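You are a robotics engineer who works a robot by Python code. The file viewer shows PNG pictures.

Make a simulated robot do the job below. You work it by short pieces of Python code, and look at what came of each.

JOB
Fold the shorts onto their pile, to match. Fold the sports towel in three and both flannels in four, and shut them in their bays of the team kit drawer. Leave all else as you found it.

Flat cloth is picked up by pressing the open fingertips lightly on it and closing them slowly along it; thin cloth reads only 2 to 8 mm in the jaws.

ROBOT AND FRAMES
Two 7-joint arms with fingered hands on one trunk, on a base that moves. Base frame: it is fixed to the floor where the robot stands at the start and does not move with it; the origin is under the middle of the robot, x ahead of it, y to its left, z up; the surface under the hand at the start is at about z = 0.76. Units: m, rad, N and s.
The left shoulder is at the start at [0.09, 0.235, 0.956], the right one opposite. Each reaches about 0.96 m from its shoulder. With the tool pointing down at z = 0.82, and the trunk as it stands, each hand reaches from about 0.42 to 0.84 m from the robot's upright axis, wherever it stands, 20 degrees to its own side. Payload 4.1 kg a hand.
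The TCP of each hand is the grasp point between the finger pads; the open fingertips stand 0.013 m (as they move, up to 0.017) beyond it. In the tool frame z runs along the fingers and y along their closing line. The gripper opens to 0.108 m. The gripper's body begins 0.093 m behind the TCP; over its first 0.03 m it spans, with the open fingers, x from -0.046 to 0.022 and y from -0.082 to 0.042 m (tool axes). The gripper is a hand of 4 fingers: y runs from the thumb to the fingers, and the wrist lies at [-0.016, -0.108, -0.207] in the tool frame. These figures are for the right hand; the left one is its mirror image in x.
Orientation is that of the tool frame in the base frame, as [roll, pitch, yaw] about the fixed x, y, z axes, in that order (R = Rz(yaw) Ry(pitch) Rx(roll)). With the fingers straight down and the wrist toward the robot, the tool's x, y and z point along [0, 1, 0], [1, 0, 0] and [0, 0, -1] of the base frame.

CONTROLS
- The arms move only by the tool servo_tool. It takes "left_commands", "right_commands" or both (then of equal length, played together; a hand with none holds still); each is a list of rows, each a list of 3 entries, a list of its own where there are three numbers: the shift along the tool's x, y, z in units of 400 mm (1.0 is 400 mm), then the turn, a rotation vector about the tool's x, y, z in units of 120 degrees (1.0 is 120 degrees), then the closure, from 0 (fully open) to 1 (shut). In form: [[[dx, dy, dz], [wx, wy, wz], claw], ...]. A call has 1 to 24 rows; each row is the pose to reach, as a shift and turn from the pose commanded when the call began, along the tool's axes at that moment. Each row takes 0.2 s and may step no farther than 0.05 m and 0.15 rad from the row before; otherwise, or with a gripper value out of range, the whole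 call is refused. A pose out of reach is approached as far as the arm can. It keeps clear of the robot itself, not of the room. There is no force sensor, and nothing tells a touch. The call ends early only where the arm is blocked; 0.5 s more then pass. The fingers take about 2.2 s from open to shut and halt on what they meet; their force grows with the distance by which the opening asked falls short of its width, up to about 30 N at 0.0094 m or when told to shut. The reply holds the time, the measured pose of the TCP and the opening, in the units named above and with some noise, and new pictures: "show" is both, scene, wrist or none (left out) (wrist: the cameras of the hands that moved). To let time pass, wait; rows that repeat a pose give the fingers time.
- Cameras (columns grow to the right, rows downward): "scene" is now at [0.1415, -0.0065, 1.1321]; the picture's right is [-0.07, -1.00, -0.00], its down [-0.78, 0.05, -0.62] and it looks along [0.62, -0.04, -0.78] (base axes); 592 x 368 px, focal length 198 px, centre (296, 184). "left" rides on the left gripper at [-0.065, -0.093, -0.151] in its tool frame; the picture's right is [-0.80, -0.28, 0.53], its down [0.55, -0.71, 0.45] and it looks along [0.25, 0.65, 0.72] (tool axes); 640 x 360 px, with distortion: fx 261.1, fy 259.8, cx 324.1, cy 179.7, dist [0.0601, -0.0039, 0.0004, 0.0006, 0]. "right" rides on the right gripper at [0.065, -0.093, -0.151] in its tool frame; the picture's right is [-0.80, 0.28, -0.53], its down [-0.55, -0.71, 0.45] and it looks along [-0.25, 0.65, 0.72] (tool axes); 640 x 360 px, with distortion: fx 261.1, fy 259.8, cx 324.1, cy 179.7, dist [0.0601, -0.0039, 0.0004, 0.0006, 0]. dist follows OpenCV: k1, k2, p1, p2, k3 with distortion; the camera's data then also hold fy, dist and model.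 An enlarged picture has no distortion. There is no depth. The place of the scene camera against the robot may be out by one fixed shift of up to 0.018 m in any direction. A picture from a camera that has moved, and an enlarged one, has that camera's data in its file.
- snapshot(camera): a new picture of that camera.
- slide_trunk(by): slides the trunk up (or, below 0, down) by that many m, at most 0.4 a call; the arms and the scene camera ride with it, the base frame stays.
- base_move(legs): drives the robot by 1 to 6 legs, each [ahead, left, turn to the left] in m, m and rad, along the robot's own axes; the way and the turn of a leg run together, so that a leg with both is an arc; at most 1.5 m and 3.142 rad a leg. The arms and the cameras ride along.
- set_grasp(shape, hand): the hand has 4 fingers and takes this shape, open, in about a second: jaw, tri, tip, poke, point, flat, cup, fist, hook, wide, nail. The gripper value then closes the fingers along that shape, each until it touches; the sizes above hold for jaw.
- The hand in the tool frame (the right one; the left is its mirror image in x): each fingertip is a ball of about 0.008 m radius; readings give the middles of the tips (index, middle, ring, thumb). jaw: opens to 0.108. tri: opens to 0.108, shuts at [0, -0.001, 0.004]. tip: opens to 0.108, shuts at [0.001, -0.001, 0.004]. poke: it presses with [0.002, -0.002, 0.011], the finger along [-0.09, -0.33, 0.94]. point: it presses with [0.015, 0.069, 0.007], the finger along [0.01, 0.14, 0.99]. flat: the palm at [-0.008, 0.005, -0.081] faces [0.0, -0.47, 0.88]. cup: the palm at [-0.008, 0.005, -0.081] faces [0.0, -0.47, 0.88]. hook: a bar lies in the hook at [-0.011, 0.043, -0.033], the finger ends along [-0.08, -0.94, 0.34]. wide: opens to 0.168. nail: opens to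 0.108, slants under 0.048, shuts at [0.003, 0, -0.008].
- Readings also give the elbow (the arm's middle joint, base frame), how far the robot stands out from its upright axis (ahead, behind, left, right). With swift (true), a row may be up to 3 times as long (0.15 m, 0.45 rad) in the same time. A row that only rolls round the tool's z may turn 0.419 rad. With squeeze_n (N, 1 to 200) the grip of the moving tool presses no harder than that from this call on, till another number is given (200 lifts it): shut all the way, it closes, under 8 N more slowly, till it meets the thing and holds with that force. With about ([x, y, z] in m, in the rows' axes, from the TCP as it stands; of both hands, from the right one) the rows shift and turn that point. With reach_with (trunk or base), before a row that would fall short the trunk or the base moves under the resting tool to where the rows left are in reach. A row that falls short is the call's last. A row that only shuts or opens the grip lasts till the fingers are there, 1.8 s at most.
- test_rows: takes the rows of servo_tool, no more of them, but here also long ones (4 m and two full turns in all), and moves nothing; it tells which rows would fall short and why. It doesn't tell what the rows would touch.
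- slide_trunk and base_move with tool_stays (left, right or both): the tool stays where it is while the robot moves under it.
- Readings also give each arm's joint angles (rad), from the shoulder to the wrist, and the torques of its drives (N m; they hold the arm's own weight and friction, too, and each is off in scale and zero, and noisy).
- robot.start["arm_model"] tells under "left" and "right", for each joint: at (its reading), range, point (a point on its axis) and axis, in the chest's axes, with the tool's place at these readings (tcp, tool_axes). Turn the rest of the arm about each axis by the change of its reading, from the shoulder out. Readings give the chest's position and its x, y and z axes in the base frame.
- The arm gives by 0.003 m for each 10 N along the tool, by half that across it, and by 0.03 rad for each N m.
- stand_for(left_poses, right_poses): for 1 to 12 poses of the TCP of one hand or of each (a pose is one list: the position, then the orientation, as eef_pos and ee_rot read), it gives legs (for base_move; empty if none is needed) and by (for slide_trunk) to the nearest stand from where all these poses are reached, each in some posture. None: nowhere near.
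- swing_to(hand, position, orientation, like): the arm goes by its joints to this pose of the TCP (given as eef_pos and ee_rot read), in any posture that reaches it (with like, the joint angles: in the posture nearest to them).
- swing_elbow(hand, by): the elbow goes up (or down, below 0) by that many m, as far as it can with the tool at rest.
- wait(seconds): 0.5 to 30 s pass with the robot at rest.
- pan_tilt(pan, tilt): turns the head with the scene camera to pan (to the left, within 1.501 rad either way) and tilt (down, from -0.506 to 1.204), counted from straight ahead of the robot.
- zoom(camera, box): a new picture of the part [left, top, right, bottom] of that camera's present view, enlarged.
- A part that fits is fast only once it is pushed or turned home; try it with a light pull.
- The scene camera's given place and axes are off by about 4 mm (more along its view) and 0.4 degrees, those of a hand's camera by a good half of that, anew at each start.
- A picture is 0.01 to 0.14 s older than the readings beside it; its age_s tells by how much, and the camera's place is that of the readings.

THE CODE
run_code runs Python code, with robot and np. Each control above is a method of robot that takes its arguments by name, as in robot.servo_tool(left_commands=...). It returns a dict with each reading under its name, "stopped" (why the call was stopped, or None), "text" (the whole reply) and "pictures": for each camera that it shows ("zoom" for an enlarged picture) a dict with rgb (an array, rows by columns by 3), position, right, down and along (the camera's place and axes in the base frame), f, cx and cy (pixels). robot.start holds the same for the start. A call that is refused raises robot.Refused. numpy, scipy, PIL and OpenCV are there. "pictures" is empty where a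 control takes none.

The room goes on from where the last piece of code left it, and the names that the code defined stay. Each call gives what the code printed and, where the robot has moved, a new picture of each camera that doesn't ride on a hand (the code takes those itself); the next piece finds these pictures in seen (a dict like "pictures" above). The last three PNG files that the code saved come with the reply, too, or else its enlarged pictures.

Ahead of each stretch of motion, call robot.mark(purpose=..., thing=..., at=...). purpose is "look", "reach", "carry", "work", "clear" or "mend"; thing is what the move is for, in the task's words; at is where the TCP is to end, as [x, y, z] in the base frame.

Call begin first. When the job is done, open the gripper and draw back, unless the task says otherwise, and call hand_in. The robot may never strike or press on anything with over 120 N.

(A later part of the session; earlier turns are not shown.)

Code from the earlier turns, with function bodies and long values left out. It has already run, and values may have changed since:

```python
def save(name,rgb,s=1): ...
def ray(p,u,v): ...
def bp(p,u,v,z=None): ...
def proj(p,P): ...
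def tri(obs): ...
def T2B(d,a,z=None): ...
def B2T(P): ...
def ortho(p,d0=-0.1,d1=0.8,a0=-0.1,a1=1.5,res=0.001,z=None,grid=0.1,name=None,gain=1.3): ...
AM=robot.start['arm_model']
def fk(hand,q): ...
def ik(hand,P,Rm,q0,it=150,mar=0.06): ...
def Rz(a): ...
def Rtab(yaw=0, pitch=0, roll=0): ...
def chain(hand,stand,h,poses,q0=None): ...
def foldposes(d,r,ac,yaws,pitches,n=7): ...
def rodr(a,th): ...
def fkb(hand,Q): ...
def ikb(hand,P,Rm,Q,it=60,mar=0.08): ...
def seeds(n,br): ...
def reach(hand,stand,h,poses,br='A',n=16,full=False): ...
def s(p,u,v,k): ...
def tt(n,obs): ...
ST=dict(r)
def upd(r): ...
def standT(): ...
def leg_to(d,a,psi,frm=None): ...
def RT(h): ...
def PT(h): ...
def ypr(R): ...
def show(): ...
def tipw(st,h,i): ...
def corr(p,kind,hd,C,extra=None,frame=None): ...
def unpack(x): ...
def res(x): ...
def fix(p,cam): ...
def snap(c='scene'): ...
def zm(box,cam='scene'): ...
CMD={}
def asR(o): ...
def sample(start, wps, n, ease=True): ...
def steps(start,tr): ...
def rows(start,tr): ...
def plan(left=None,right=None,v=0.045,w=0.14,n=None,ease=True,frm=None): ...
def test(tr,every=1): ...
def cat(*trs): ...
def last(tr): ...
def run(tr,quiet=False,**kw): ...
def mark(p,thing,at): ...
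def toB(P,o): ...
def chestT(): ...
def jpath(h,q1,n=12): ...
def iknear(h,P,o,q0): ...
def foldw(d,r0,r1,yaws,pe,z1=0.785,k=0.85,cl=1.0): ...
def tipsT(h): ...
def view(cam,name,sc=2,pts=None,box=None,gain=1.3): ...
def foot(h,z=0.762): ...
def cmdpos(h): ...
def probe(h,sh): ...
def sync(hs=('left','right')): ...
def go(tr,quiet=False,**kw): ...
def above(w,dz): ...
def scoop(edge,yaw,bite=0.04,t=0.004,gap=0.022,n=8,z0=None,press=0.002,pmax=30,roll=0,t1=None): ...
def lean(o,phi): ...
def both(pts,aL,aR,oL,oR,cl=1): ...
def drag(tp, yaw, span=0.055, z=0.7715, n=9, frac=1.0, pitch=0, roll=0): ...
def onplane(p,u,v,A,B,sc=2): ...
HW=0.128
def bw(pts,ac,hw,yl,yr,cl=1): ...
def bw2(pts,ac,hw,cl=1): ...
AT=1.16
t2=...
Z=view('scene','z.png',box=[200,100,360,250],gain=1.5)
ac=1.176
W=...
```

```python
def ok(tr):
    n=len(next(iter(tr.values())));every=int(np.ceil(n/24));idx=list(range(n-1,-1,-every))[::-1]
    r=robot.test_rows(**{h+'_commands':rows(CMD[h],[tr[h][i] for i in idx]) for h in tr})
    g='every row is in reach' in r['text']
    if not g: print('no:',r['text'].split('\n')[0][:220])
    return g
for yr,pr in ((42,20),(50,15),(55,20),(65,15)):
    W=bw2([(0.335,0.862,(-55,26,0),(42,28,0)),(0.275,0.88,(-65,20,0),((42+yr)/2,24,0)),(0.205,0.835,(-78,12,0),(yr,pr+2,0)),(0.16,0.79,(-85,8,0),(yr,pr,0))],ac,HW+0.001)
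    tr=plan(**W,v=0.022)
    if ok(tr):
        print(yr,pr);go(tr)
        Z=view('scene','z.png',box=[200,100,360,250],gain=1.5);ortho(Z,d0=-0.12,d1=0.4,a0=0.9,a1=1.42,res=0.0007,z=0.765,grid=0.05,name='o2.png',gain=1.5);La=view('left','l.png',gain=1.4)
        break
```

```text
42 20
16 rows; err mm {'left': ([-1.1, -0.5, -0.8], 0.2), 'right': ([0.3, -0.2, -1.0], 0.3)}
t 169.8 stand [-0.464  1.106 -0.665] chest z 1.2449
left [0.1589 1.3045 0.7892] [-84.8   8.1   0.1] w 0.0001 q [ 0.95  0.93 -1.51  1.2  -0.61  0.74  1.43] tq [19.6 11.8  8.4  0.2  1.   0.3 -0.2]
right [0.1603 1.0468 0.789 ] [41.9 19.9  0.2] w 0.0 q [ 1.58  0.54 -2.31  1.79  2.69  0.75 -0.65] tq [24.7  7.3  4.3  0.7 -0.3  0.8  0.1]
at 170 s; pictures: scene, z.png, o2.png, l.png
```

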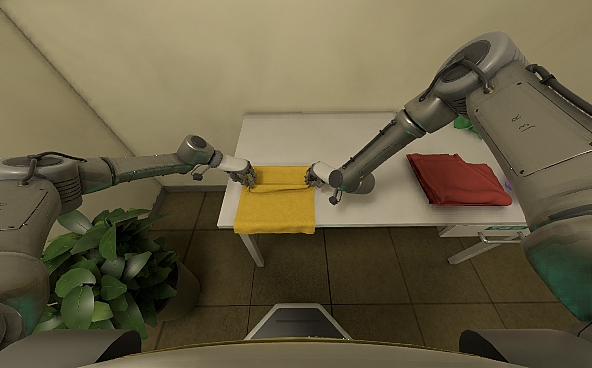

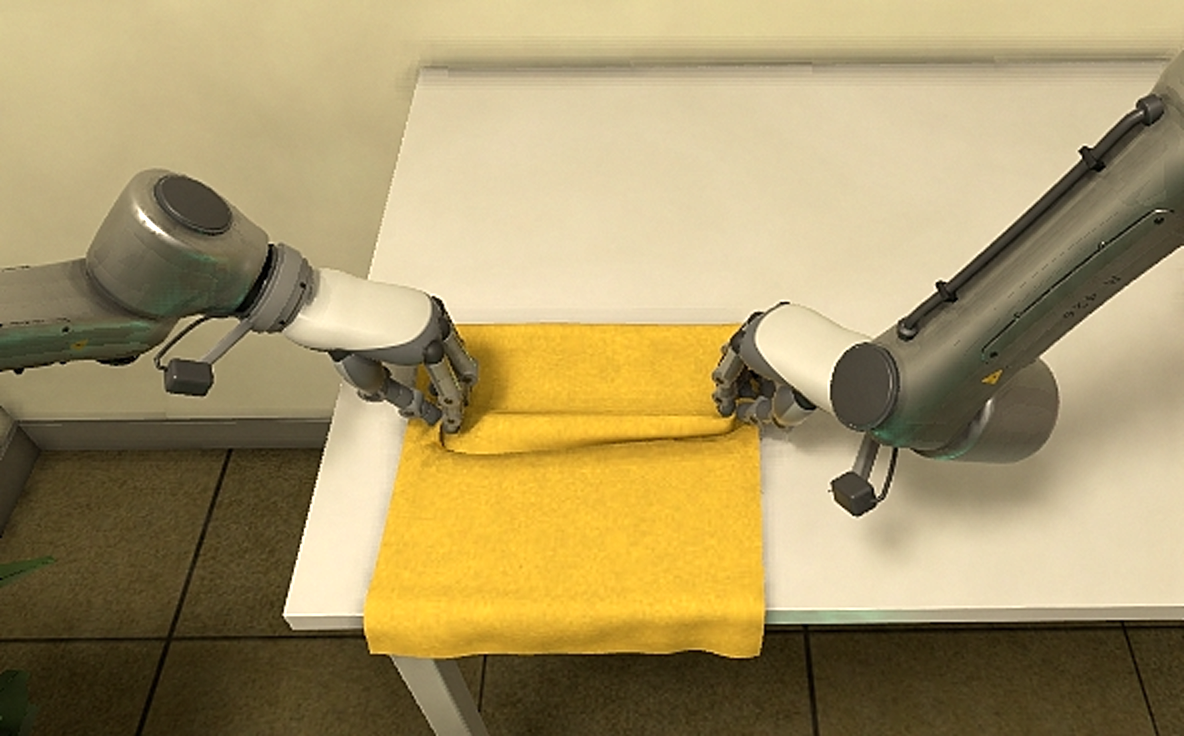

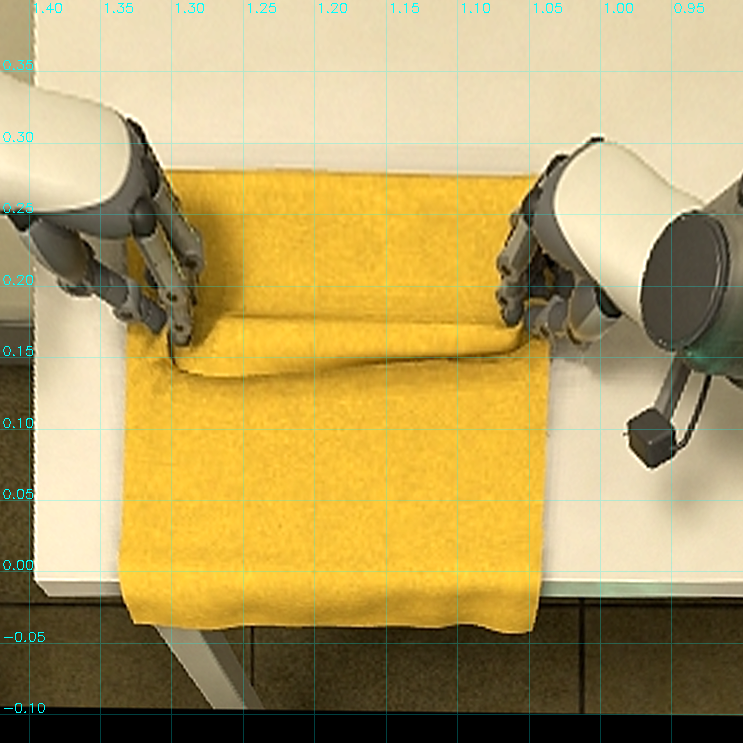

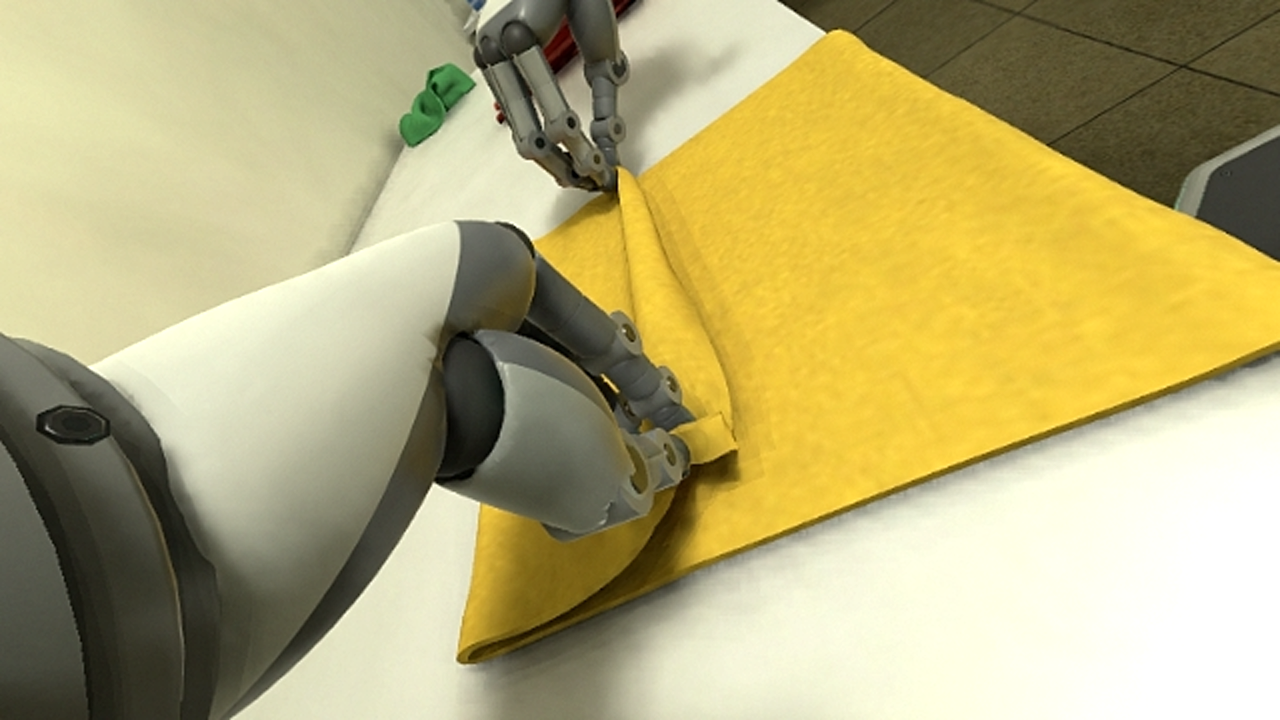

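```python
mark('clear','sports towel',[0.10,1.33,0.87])
t1=plan(left=[([0.158,1.316,0.790],(-85,8,0),0.7)],right=[([0.152,1.04,0.790],(42,20,0),0.7)],n=5,ease=False)
t2=plan(left=[([0.155,1.325,0.82],(-82,8,0),0.6),([0.11,1.34,0.88],(-65,12,0),0.5)],right=[([0.148,1.035,0.82],(43,20,0),0.6),([0.11,1.0,0.88],(48,22,0),0.5)],v=0.025,frm=last(t1))
go(cat(t1,t2))
Z=view('scene','z.png',box=[215,140,345,250],gain=1.4);ortho(Z,d0=-0.12,d1=0.4,a0=0.9,a1=1.42,res=0.0007,z=0.765,grid=0.05,name='o2.png',gain=1.4);La=view('left','l.png',gain=1.2)
```

```text
11 rows; err mm {'left': ([0.1, 0.7, 0.8], 0.4), 'right': ([0.2, -0.6, 1.1], 0.3)}
t 172.5 stand [-0.464  1.106 -0.665] chest z 1.2464
left [0.1101 1.3407 0.8808] [-64.7  11.9  -0.2] w 0.0488 q [ 0.92  1.28 -1.49  1.7  -0.64  0.37  1.74] tq [15.3 11.1 10.2  1.8  0.8 -0.1 -0. ]
right [0.1102 0.9994 0.8811] [47.7 22.   0.2] w 0.0475 q [ 1.72  0.8  -2.36  2.12  2.54  0.74 -0.69] tq [23.1  5.   5.5  0.8 -0.6  0.8  0.2]
at 173 s; pictures: scene, z.png, o2.png, l.png
```

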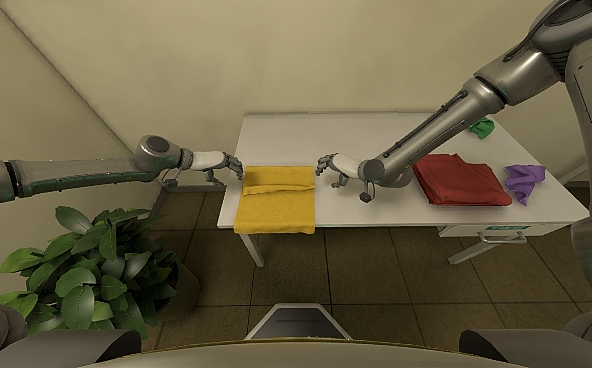

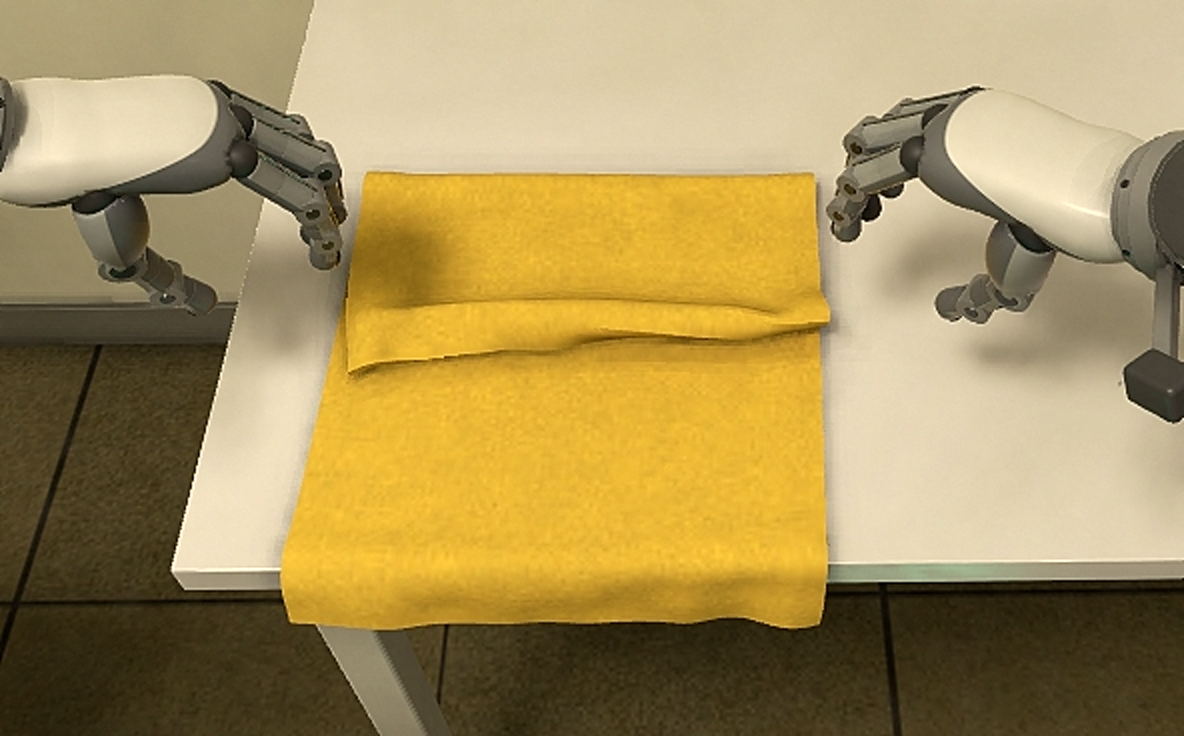

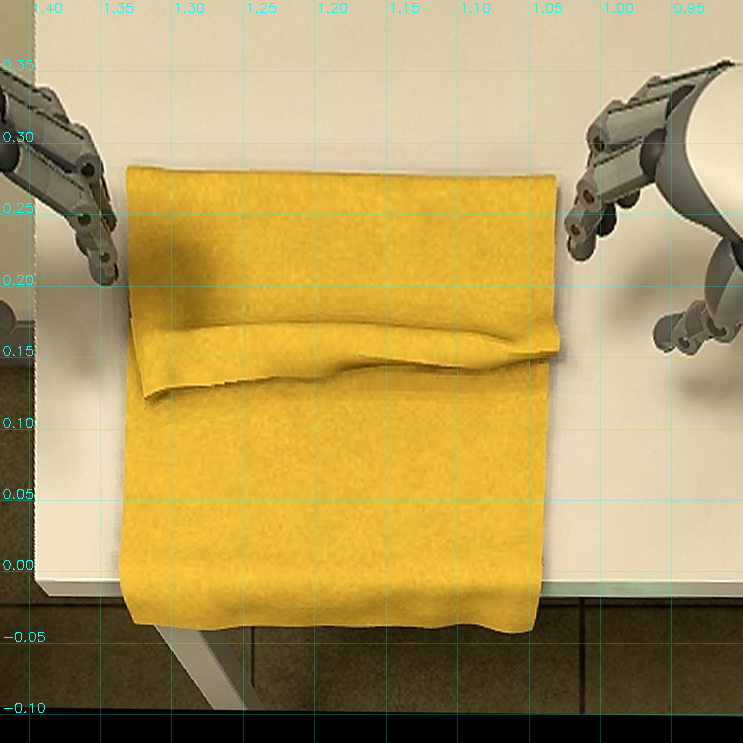

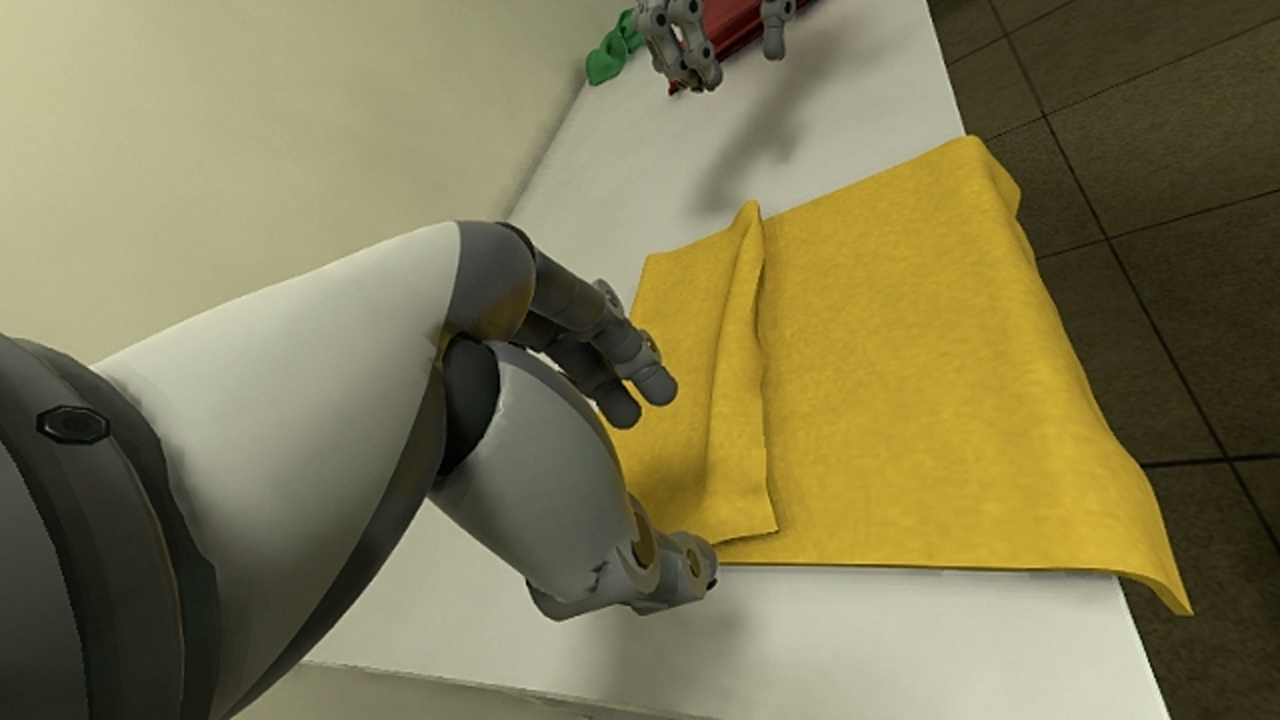

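```python
Ra=view('right','r.png',gain=1.3);Z=view('scene','z.png',box=[275,165,330,205],gain=1.4);Lz=view('left','l.png',box=[320,80,440,280],gain=1.2)
```

```text
at 173 s; pictures: r.png, z.png, l.png
```

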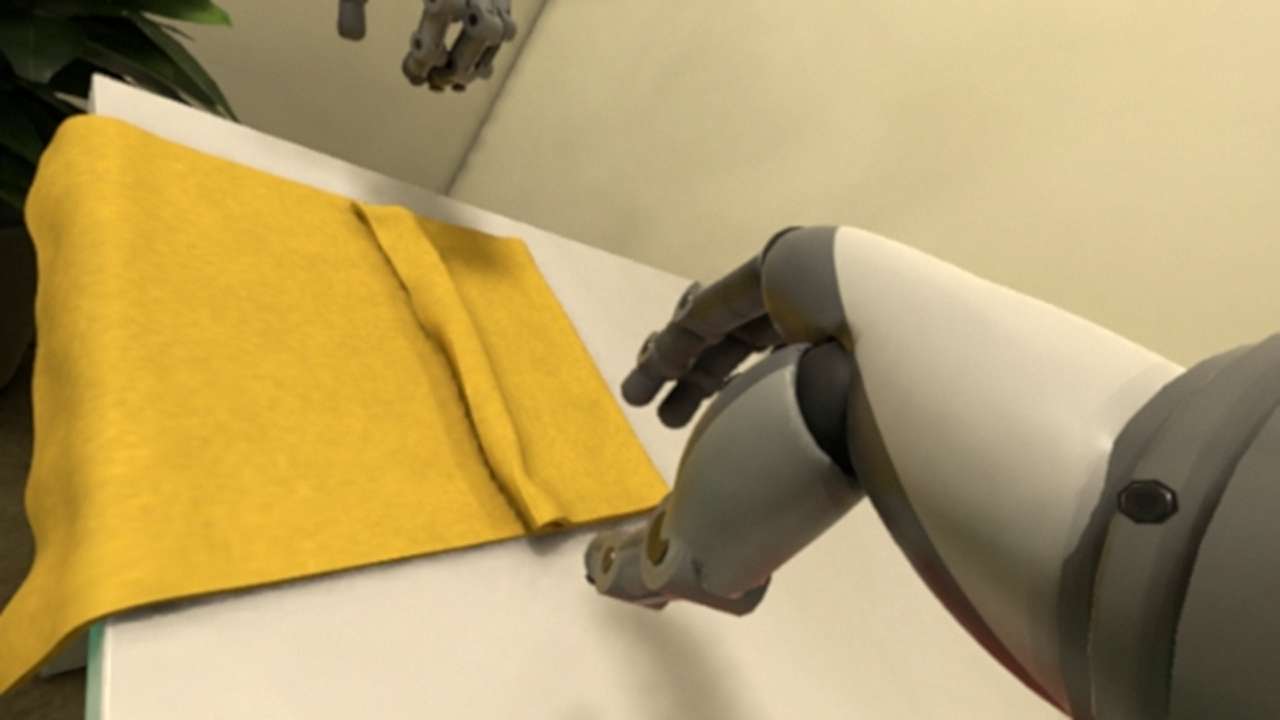

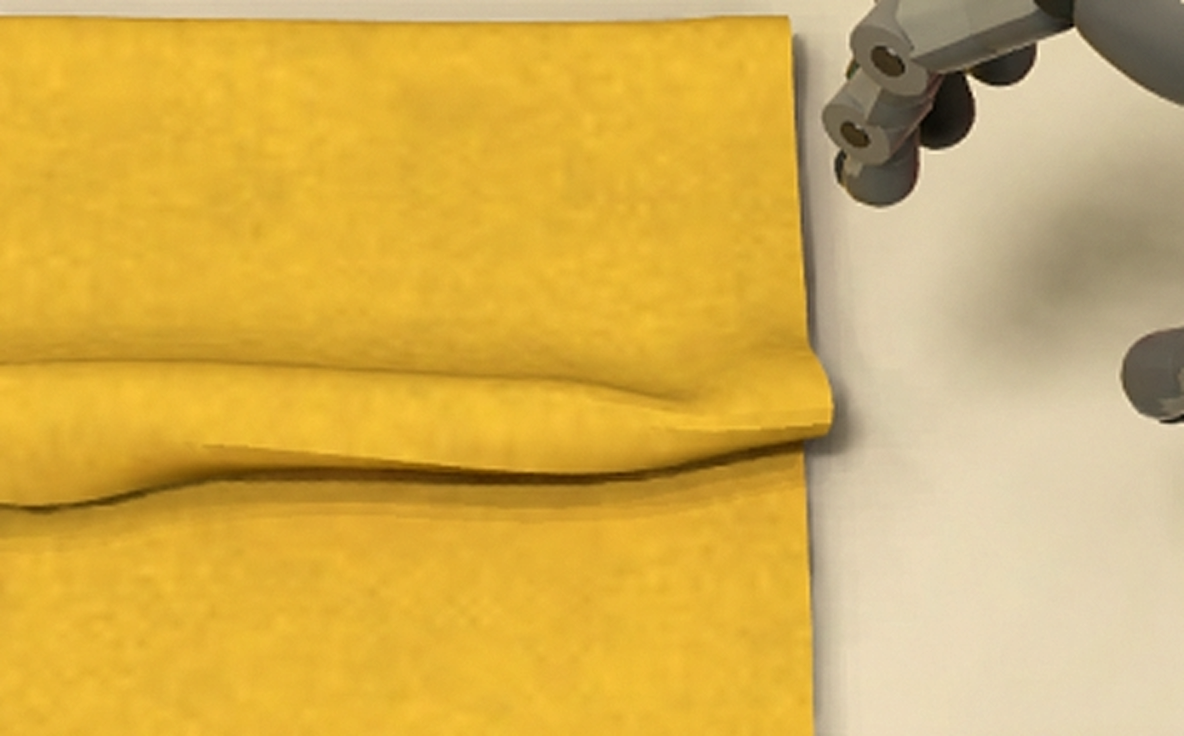

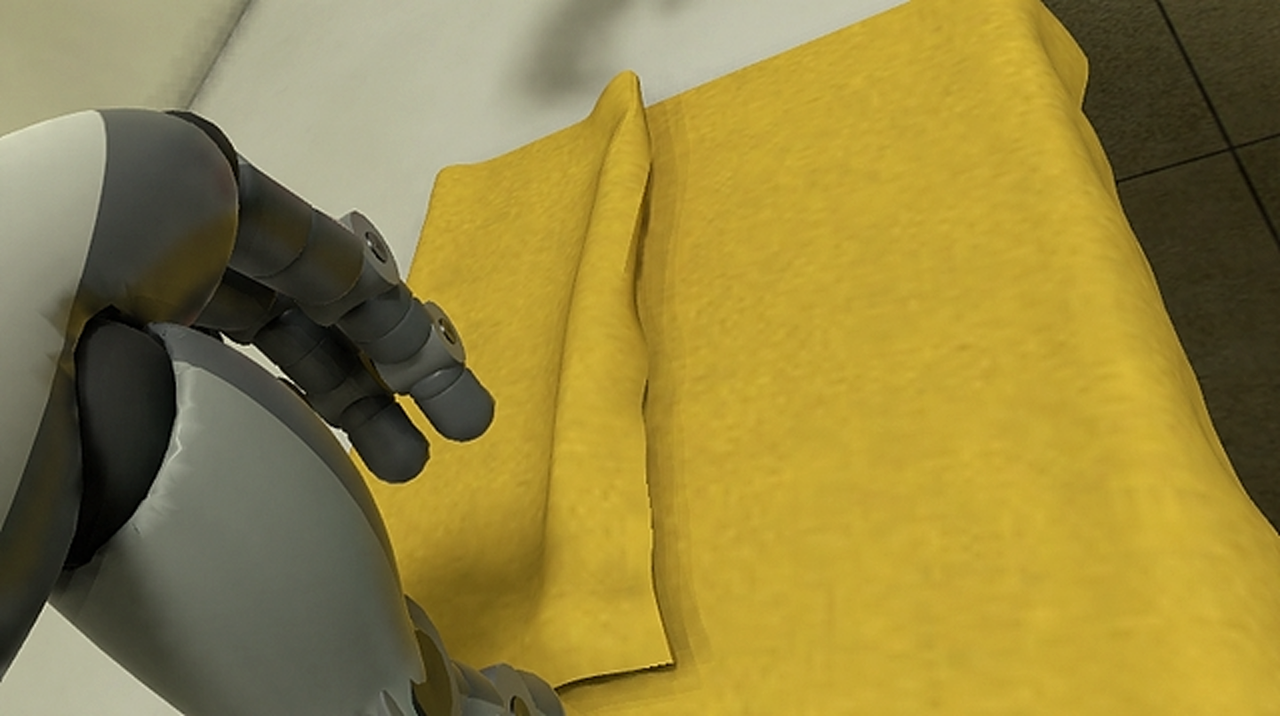

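```python
Z=zm([215,140,345,250])
tt('near left corner',[s(Z,289,624,2),s(La,1192,613,2)])
tt('near right corner',[s(Z,819,627,2),s(La,1020,212,2),s(Ra,0,692,2)])
def follow(h,q0,poses,verbose=True):
    c,Rc=chestT();rg=np.array(AM[h]['range']);q=np.array(q0,float);out=[];worst=0
    for P,R,_ in poses:
        for it in range(4):
            p,Rr,pts,axs=fk(h,q);J=np.vstack([np.cross(axs,p-pts).T,0.3*axs.T]);N=np.eye(7)-np.linalg.pinv(J)@J
            g=-((q-rg.mean(1))/(np.ptp(rg,axis=1)/2))**3;q=q+0.12*N@g
            Q,e,pts=ikb(h,(Rc.T@(P-c))[None],(Rc.T@R)[None],q[None],it=6);q=Q[0]
        out.append(q.copy());worst=max(worst,e[0])
    return np.array(out),worst
seq=[([0.15,1.10,0.86],(20,0,0),0.6),([0.155,1.10,0.78],(15,0,0),0.6),([0.165,1.10,0.83],(15,-25,0),0.6),([0.0,1.08,0.86],(20,20,0),0.6),([-0.06,1.065,0.75],(20,55,0),0.4),([-0.02,1.07,0.75],(20,55,0),0.4),([0.115,1.068,0.89],(20,15,0),1),([0.255,1.06,0.79],(20,-20,0),1)]
st0=[np.array(seq[0][0]),Rtab(*seq[0][1]),0.6];trs=plan(right=seq[1:],frm=dict(right=st0))['right']
for br in 'AB':
    Q,e,pts=reach('right',standT(),0.3,[(st0[0],st0[1])],br,n=30,full=True);good=[i for i in np.argsort(pts[0,:,3,2]) if e[0,i]<0.002]
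    for i in good[::max(1,len(good)//4)]:
        o,w=follow('right',Q[0,i],trs);print(br,np.round(Q[0,i],2),'elbow',np.round(pts[0,i,3],2),'worst',round(w,3),'min',np.round(o.min(0),1),'max',np.round(o.max(0),1))
```

```text
near left corner [-0.0202  1.3365  0.7302] [[np.float64(1.6), np.float64(-1.7)], [np.float64(4.9), np.float64(2.6)]]
near right corner [-0.0166  1.0494  0.6986] [[np.float64(-6.3), np.float64(1.9)], [np.float64(-3.0), np.float64(-2.1)], [np.float64(-4.0), np.float64(9.0)]]
A [ 0.4  -0.23 -0.33  1.71 -0.14 -1.5   0.09] elbow [-0.24  0.97  0.91] worst 0.0 min [-0.3 -0.1 -1.   1.1 -2.  -1.7  0.2] max [ 1.   0.5 -0.4  2.2  0.8 -0.4  2.3]
A [ 0.7   0.4  -0.97  1.83  0.33 -1.38  0.89] elbow [-0.12  0.77  0.98] worst 0.0 min [-0.   0.3 -1.3  1.1 -1.8 -1.5  0.6] max [ 1.   0.6 -1.   2.2  0.9 -0.7  2.2]
A [ 0.85  0.52 -1.18  1.85  0.41 -1.28  1.09] elbow [-0.09  0.74  1.04] worst 0.0 min [ 0.   0.3 -1.4  1.1 -1.8 -1.4  0.6] max [ 1.   0.6 -1.   2.2  0.9 -0.7  2.2]
A [ 0.96  0.58 -1.32  1.86  0.45 -1.21  1.23] elbow [-0.07  0.73  1.08] worst 0.0 min [ 0.1  0.3 -1.4  1.1 -1.7 -1.4  0.6] max [ 1.1  0.7 -1.   2.2  0.9 -0.7  2.2]
A [ 1.23  0.64 -1.67  1.87  0.49 -1.03  1.53] elbow [-0.03  0.73  1.17] worst 0.0 min [ 0.1  0.3 -1.6  1.1 -1.7 -1.4  0.6] max [ 1.2  0.7 -1.   2.2  1.  -0.8  2.2]
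B [ 0.62  0.28 -0.49  1.68 -2.78  1.43 -2.77] elbow [-0.14  0.8   0.96] worst 0.124 min [ 0.7 -0.3 -2.5  0.7 -2.8  0.9 -2.9] max [ 2.   0.8 -0.7  2.2 -1.6  1.9 -0. ]
B [ 0.75  0.42 -0.7   1.66 -2.65  1.34 -2.56] elbow [-0.11  0.76  1.01] worst 0.124 min [ 0.8 -0.3 -2.5  0.7 -2.8  0.9 -2.9] max [ 2.   0.8 -0.9  2.2 -1.6  1.9 -0. ]
B [ 0.87  0.52 -0.89  1.65 -2.55  1.26 -2.4 ] elbow [-0.08  0.74  1.05] worst 0.124 min [ 0.9 -0.3 -2.5  0.7 -2.8  0.9 -2.9] max [ 2.   0.8 -1.   2.2 -1.6  1.9 -0. ]
B [ 0.95  0.55 -0.99  1.64 -2.51  1.21 -2.32] elbow [-0.07  0.74  1.08] worst 0.124 min [ 1.  -0.3 -2.5  0.7 -2.8  0.9 -2.9] max [ 2.   0.8 -1.1  2.2 -1.6  1.9 -0. ]
B [ 1.24  0.63 -1.4   1.62 -2.37  1.01 -2.02] elbow [-0.03  0.74  1.18] worst 0.124 min [ 1.  -0.3 -2.5  0.7 -2.8  0.9 -2.9] max [ 2.   0.8 -1.2  2.2 -1.6  1.9 -0. ]
at 173 s; pictures: 291_zoom.png
```

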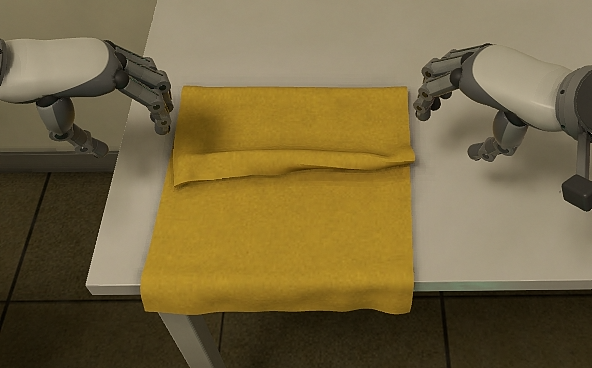

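```python
q,e=iknear('right',[0.15,1.10,0.865],(18,0,0),[1.2,0.7,-1.6,1.87,0.55,-1.05,1.45]);print(np.round(q,2),e);pp,pts=jpath('right',q);print(np.round(pp,2).T,np.round(pts[:,5],2).T)
mark('mend','sports towel',[0.155,1.10,0.78])
p,o=toB([0.15,1.10,0.865],(18,0,0))
if pp[:,2].min()>0.80:
  try:
    r=upd(robot.swing_to(hand='right',position=p,orientation=o,like=[float(x) for x in q]));sync(['right']);show()
  except robot.Refused as e: print('refused',e)
```

```text
[ 1.18  0.65 -1.6   1.9   0.48 -1.1   1.51] 2.90899150823015e-16
[[ 0.11  0.07  0.04  0.01 -0.01 -0.01 -0.01  0.01  0.03  0.07  0.11  0.15]
 [ 1.    1.05  1.08  1.1   1.11  1.12  1.12  1.11  1.11  1.11  1.11  1.1 ]
 [ 0.88  0.88  0.87  0.87  0.86  0.85  0.84  0.83  0.83  0.83  0.84  0.86]] [[0.   0.01 0.02 0.03 0.04 0.05 0.05 0.05 0.06 0.06 0.05 0.05]
 [0.86 0.88 0.9  0.93 0.95 0.97 0.99 1.01 1.02 1.04 1.05 1.05]
 [1.03 1.03 1.02 1.02 1.02 1.02 1.03 1.04 1.04 1.05 1.06 1.07]]
t 175.5 stand [-0.464  1.106 -0.665] chest z 1.2446
left [0.1102 1.3408 0.8807] [-64.8  11.8  -0.4] w 0.0512 q [ 0.92  1.28 -1.48  1.7  -0.65  0.38  1.75] tq [16.7 11.2  9.5  1.9  0.9 -0.1 -0.1]
right [0.1503 1.1001 0.8668] [17.8  0.   0.2] w 0.0519 q [ 1.14  0.65 -1.55  1.91  0.48 -1.14  1.48] tq [24.   5.6  8.7  3.9 -1.6  0.2  0.2]
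at 176 s; pictures: scene
```

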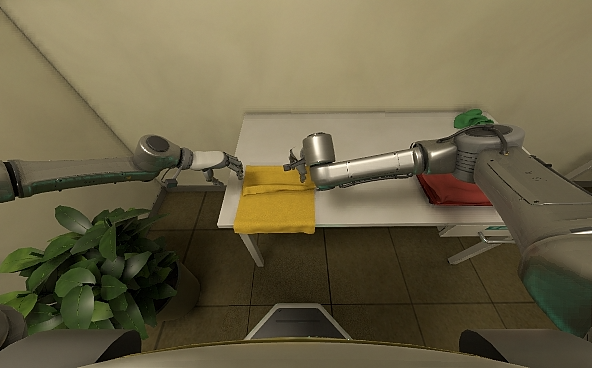

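```python
t1=plan(right=[([0.147,1.098,0.80],(8,0,0),0.68),([0.147,1.098,0.7795],(5,0,0),0.70)],v=0.025)
t2=plan(right=[([0.149,1.098,0.7795],(5,0,0),0.97)],n=5,frm=last(t1),ease=False);t2['right']+=[t2['right'][-1]]*2
t3=plan(right=[([0.152,1.098,0.80],(5,-8,0),0.97),([0.160,1.098,0.83],(5,-25,0),0.97)],v=0.02,frm=last(t2))
go(cat(t1,t2,t3));print(ST['right_fingertips'])
Ra=view('right','r.png',gain=1.3);Lz=view('left','l.png',box=[280,30,480,290],gain=1.2)
```

```text
16 rows; err mm {'right': ([0.9, -0.7, 0.4], 0.1)}
t 179.8 stand [-0.464  1.106 -0.665] chest z 1.2452
left [0.1102 1.3409 0.8806] [-64.8  11.8  -0.4] w 0.0512 q [ 0.92  1.28 -1.48  1.7  -0.65  0.37  1.75] tq [16.8 12.4  9.4  2.6  0.9 -0.1 -0.1]
right [0.1609 1.0973 0.8304] [  5.  -25.1   0.1] w 0.0037 q [ 1.2   0.49 -1.44  1.57  1.07 -1.26  1.3 ] tq [26.5  4.8  8.8  4.1 -1.3  0.1  0.2]
[[0.009, 0.0093, 0.0056], [-0.0101, 0.0096, 0.0042], [-0.0268, 0.0035, 0.001], [0.0006, -0.0072, 0.0022]]
at 181 s; pictures: scene, r.png, l.png
```

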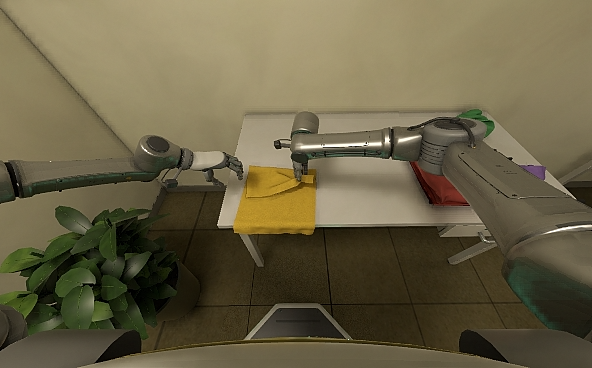

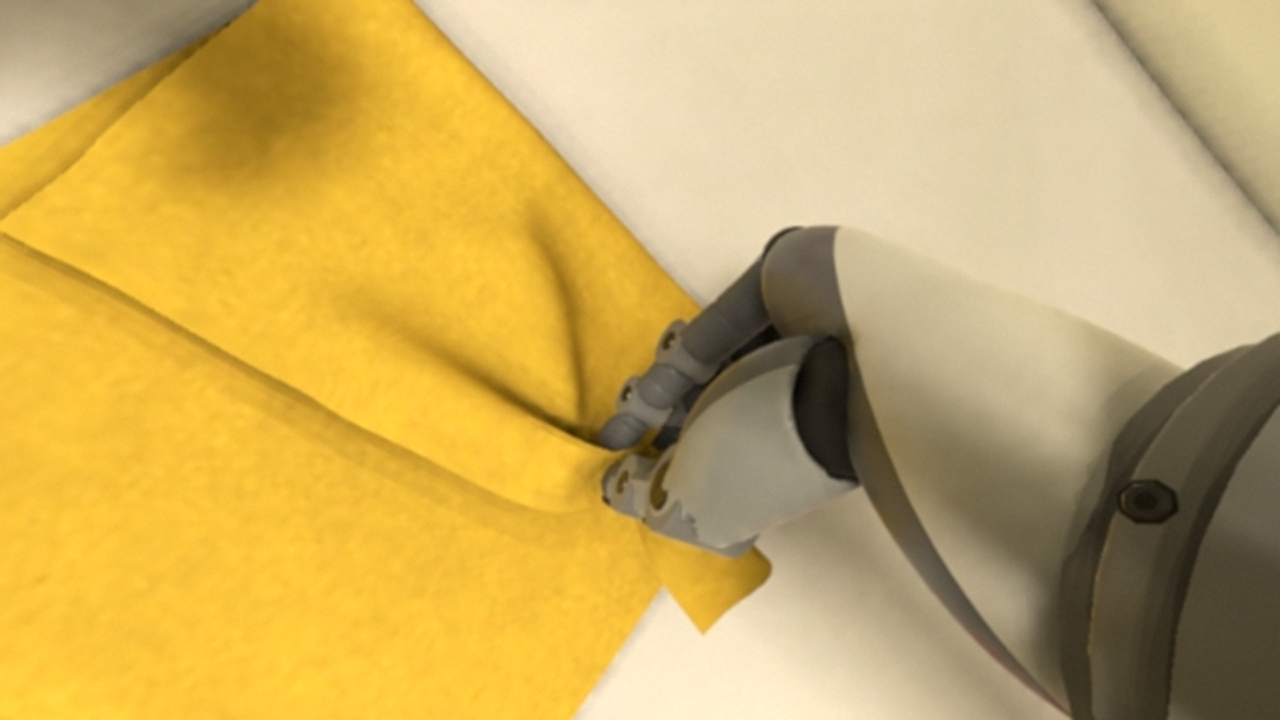

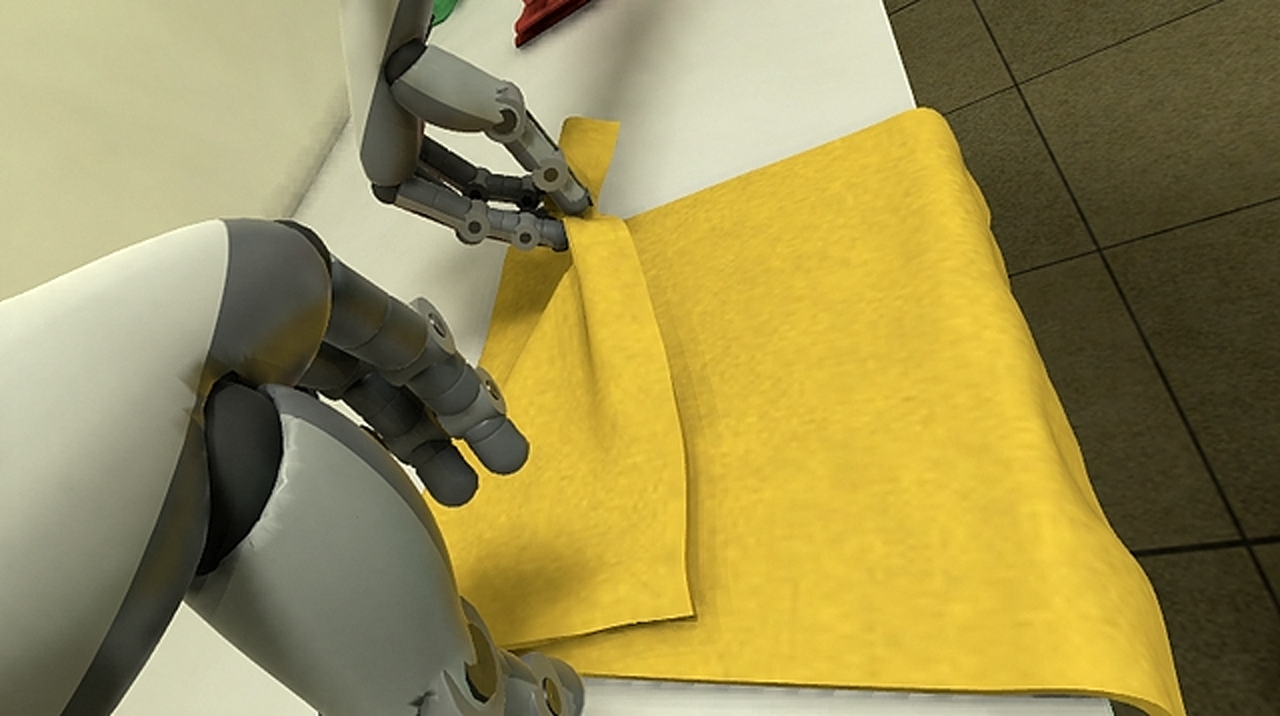

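```python
mark('clear','sports towel',[0.12,1.09,0.86])
t1=plan(right=[([0.150,1.101,0.815],(5,-28,0),0.97)],n=2)
t2=plan(right=[([0.148,1.101,0.817],(5,-28,0),0.65)],n=4,frm=last(t1),ease=False)
t3=plan(right=[([0.15,1.10,0.845],(7,-22,0),0.55),([0.09,1.06,0.885],(20,0,0),0.45)],v=0.03,frm=last(t2))
go(cat(t1,t2,t3))
Z=view('scene','z.png',box=[215,140,345,250],gain=1.4);ortho(Z,d0=-0.12,d1=0.4,a0=0.9,a1=1.42,res=0.0007,z=0.765,grid=0.05,name='o2.png',gain=1.4);La=view('left','l.png',gain=1.2)
```

```text
12 rows; err mm {'right': ([-0.2, 0.3, -0.2], 0.2)}
t 185.0 stand [-0.464  1.106 -0.665] chest z 1.2467
left [0.11   1.3407 0.8806] [-64.8  11.8  -0.4] w 0.0512 q [ 0.91  1.27 -1.48  1.7  -0.65  0.38  1.75] tq [16.6 11.6  9.4  1.6  0.8 -0.1 -0. ]
right [0.0898 1.0603 0.8848] [19.9  0.1 -0.1] w 0.0583 q [ 1.06  0.78 -1.52  2.16  0.4  -1.23  1.47] tq [21.5  5.4  9.   4.6 -1.6  0.2  0.1]
at 185 s; pictures: scene, z.png, o2.png, l.png
```

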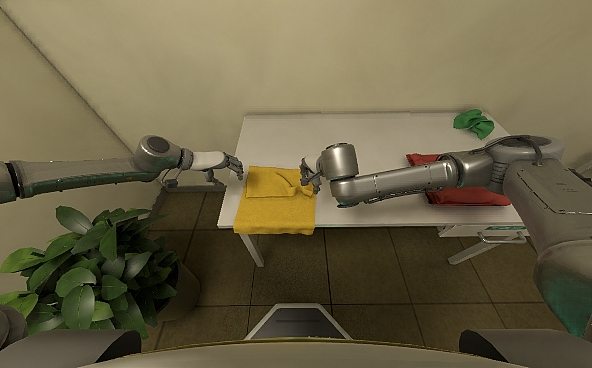

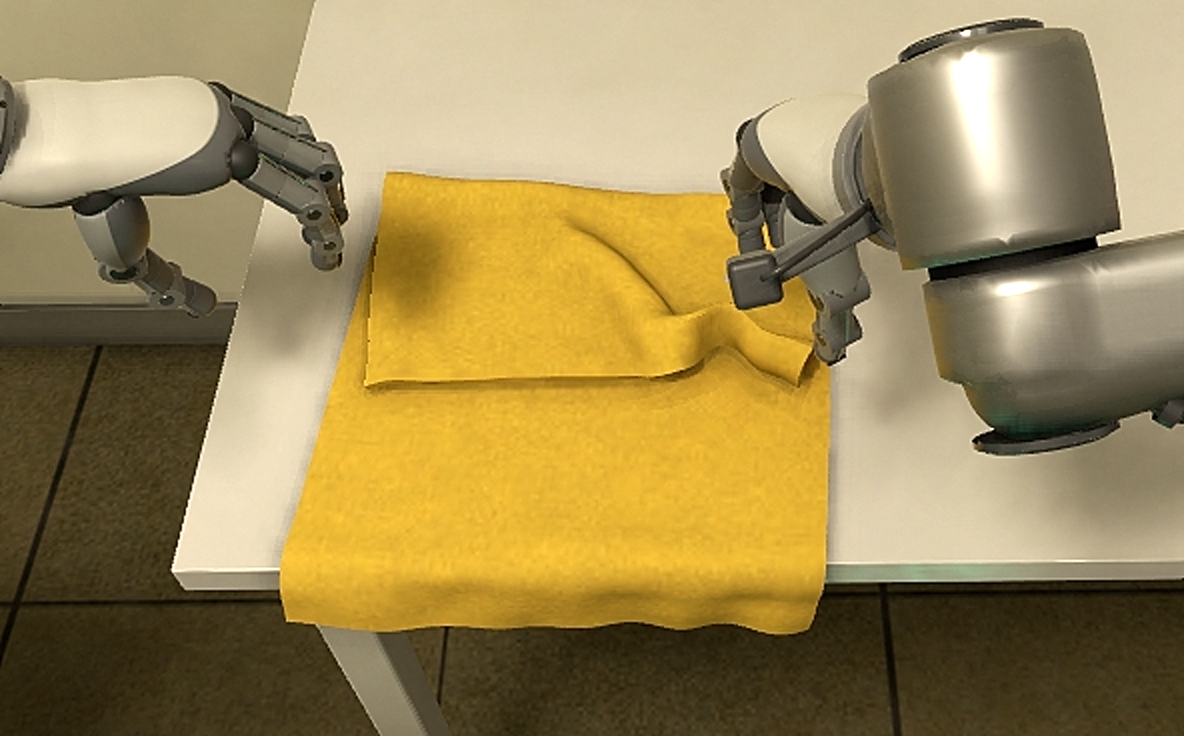

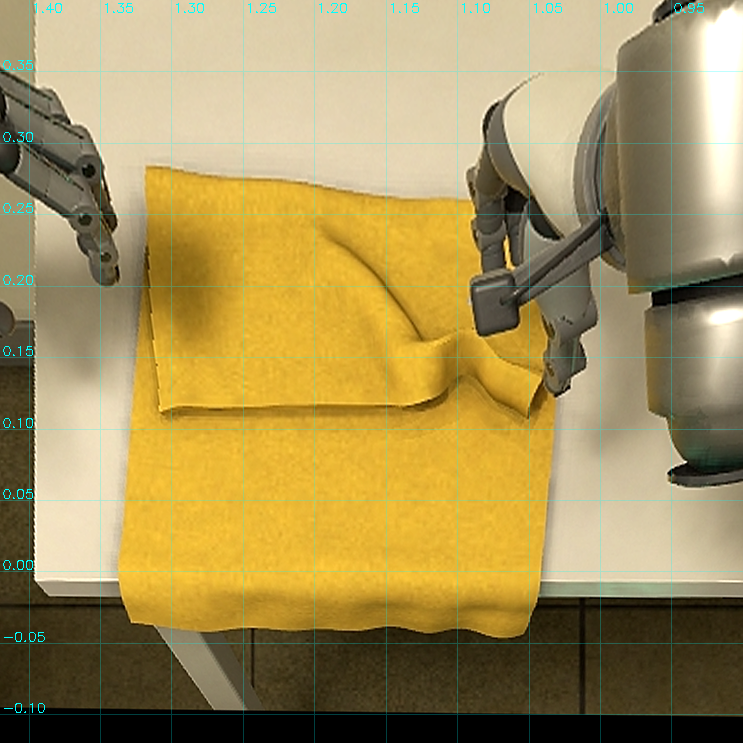

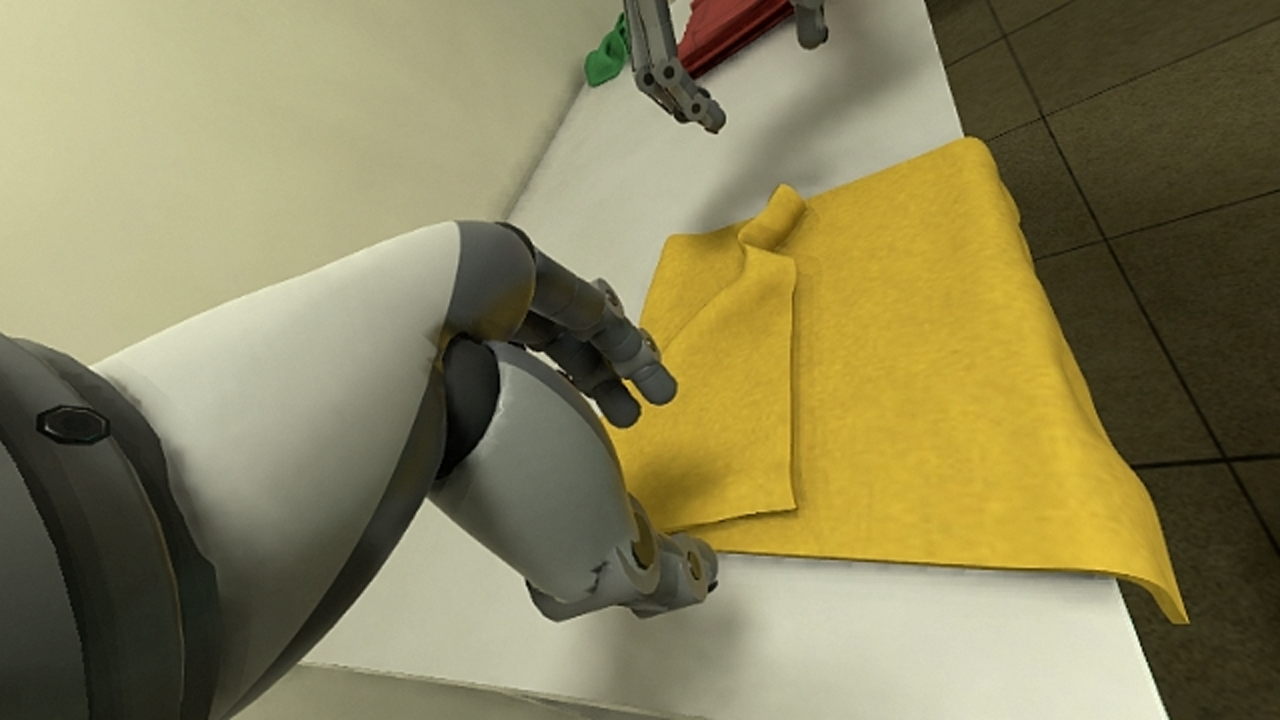

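```python
def fat(F,o,cl):
    R=asR(o);s_=(0.108*(1-cl)+0.016)/2
    return (np.array(F,float)-R@np.array([0,s_,0.0042]),R,cl)
oL,oR=(-70,-14,0),(70,-14,0)
mark('mend','sports towel',[0.13,1.05,0.78])
t1=plan(left=[fat([0.135,1.275,0.80],oL,0.6),fat([0.135,1.275,0.7735],oL,0.6)],right=[fat([0.142,1.085,0.81],oR,0.6),fat([0.137,1.080,0.7735],oR,0.6)],v=0.03)
t2=plan(left=[fat([0.135,1.302,0.7735],oL,0.6)],right=[fat([0.128,1.048,0.7735],oR,0.6)],n=6,frm=last(t1))
t3=plan(left=[fat([0.133,1.306,0.80],oL,0.6),([0.05,1.34,0.86],(-50,15,0),0.5)],right=[fat([0.127,1.044,0.80],oR,0.6),([0.05,1.01,0.86],(50,15,0),0.5)],v=0.03,frm=last(t2))
if ok(cat(t1,t2,t3)):
    go(cat(t1,t2));print(np.round(tipsT('left'),4),np.round(tipsT('right'),4))
    Z=view('scene','z.png',box=[215,140,345,250],gain=1.4)
```

```text
16 rows; err mm {'left': ([0.8, -0.5, 0.8], 0.4), 'right': ([0.3, 2.0, 3.5], 0.9)}
t 188.6 stand [-0.464  1.106 -0.665] chest z 1.2472
left [0.1263 1.3275 0.7855] [-69.8 -13.7  -0.2] w 0.0432 q [ 1.32  0.94 -2.02  1.42 -0.93  0.43  2.19] tq [20.7  8.6  6.9 -0.7  0.6 -0.2  0.1]
right [0.1188 1.024  0.7882] [ 70.1 -13.1   0.2] w 0.0442 q [ 1.29  0.74 -1.81  1.77  1.17 -0.57  0.24] tq [20.9  7.3  4.8  0.9 -0.3 -0.8  0. ]
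[[0.1277 1.3006 0.7748]
 [0.1453 1.3065 0.7751]
 [0.1615 1.3102 0.7788]
 [0.1177 1.3563 0.7894]] [[0.12   1.0498 0.7787]
 [0.1377 1.0467 0.7775]
 [0.1546 1.0415 0.7816]
 [0.1103 0.995  0.7926]]
at 189 s; pictures: scene, z.png
```

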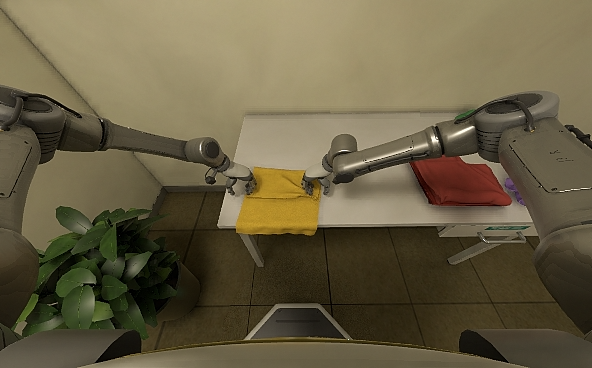

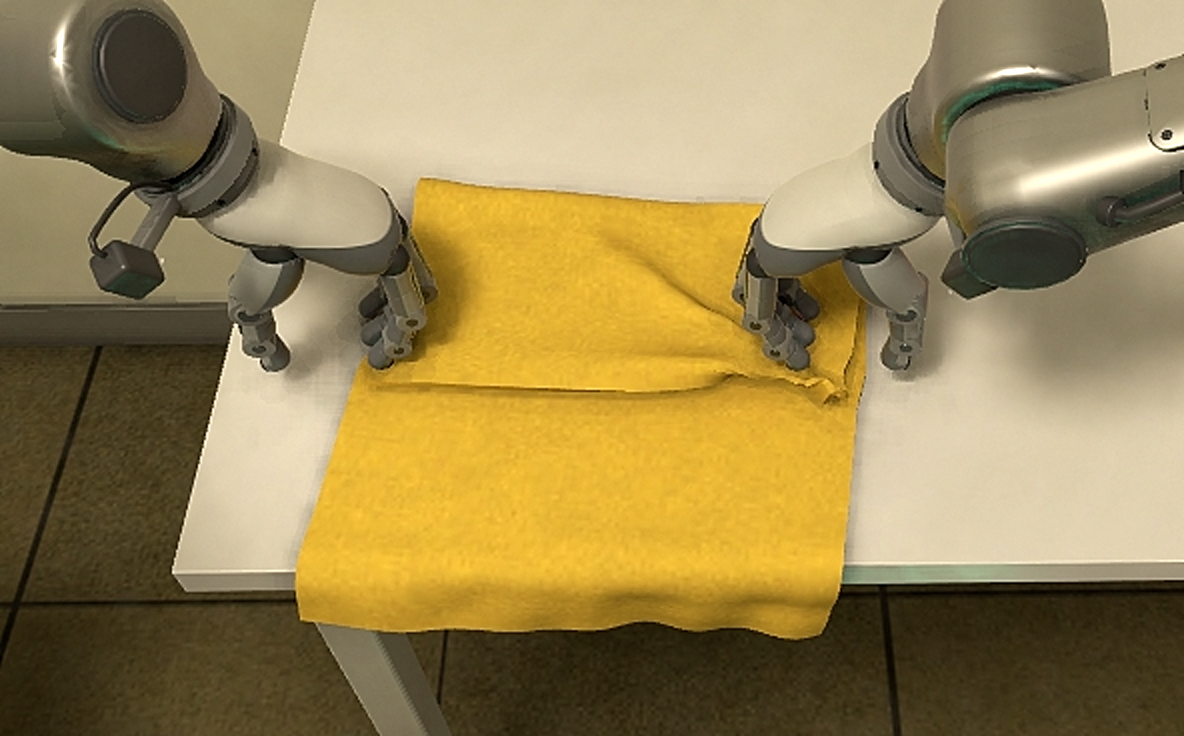

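```python
mark('reach','sports towel',[-0.025,1.295,0.755])
go(t3)
Z=view('scene','z.png',box=[215,140,345,250],gain=1.4);ortho(Z,d0=-0.12,d1=0.4,a0=0.9,a1=1.42,res=0.0007,z=0.765,grid=0.05,name='o2.png',gain=1.4);Ra=view('right','r.png',gain=1.2)
```

```text
7 rows; err mm {'left': ([0.2, -0.2, -1.1], 0.5), 'right': ([-0.3, -0.6, 0.8], 0.2)}
t 190.8 stand [-0.464  1.106 -0.665] chest z 1.2483
left [0.0502 1.3398 0.8589] [-50.4  14.7   0.2] w 0.0527 q [ 0.77  1.36 -1.5   1.93 -0.87 -0.01  2.04] tq [13.1 11.9  7.9  3.5  0.5 -0.3 -0.1]
right [0.0497 1.0094 0.8608] [49.8 15.   0.1] w 0.0533 q [ 0.65  1.02 -1.31  2.18  0.19 -0.59  0.89] tq [16.   8.3  7.5  6.1 -1.2  0.8  0.2]
at 191 s; pictures: scene, z.png, o2.png, r.png
```

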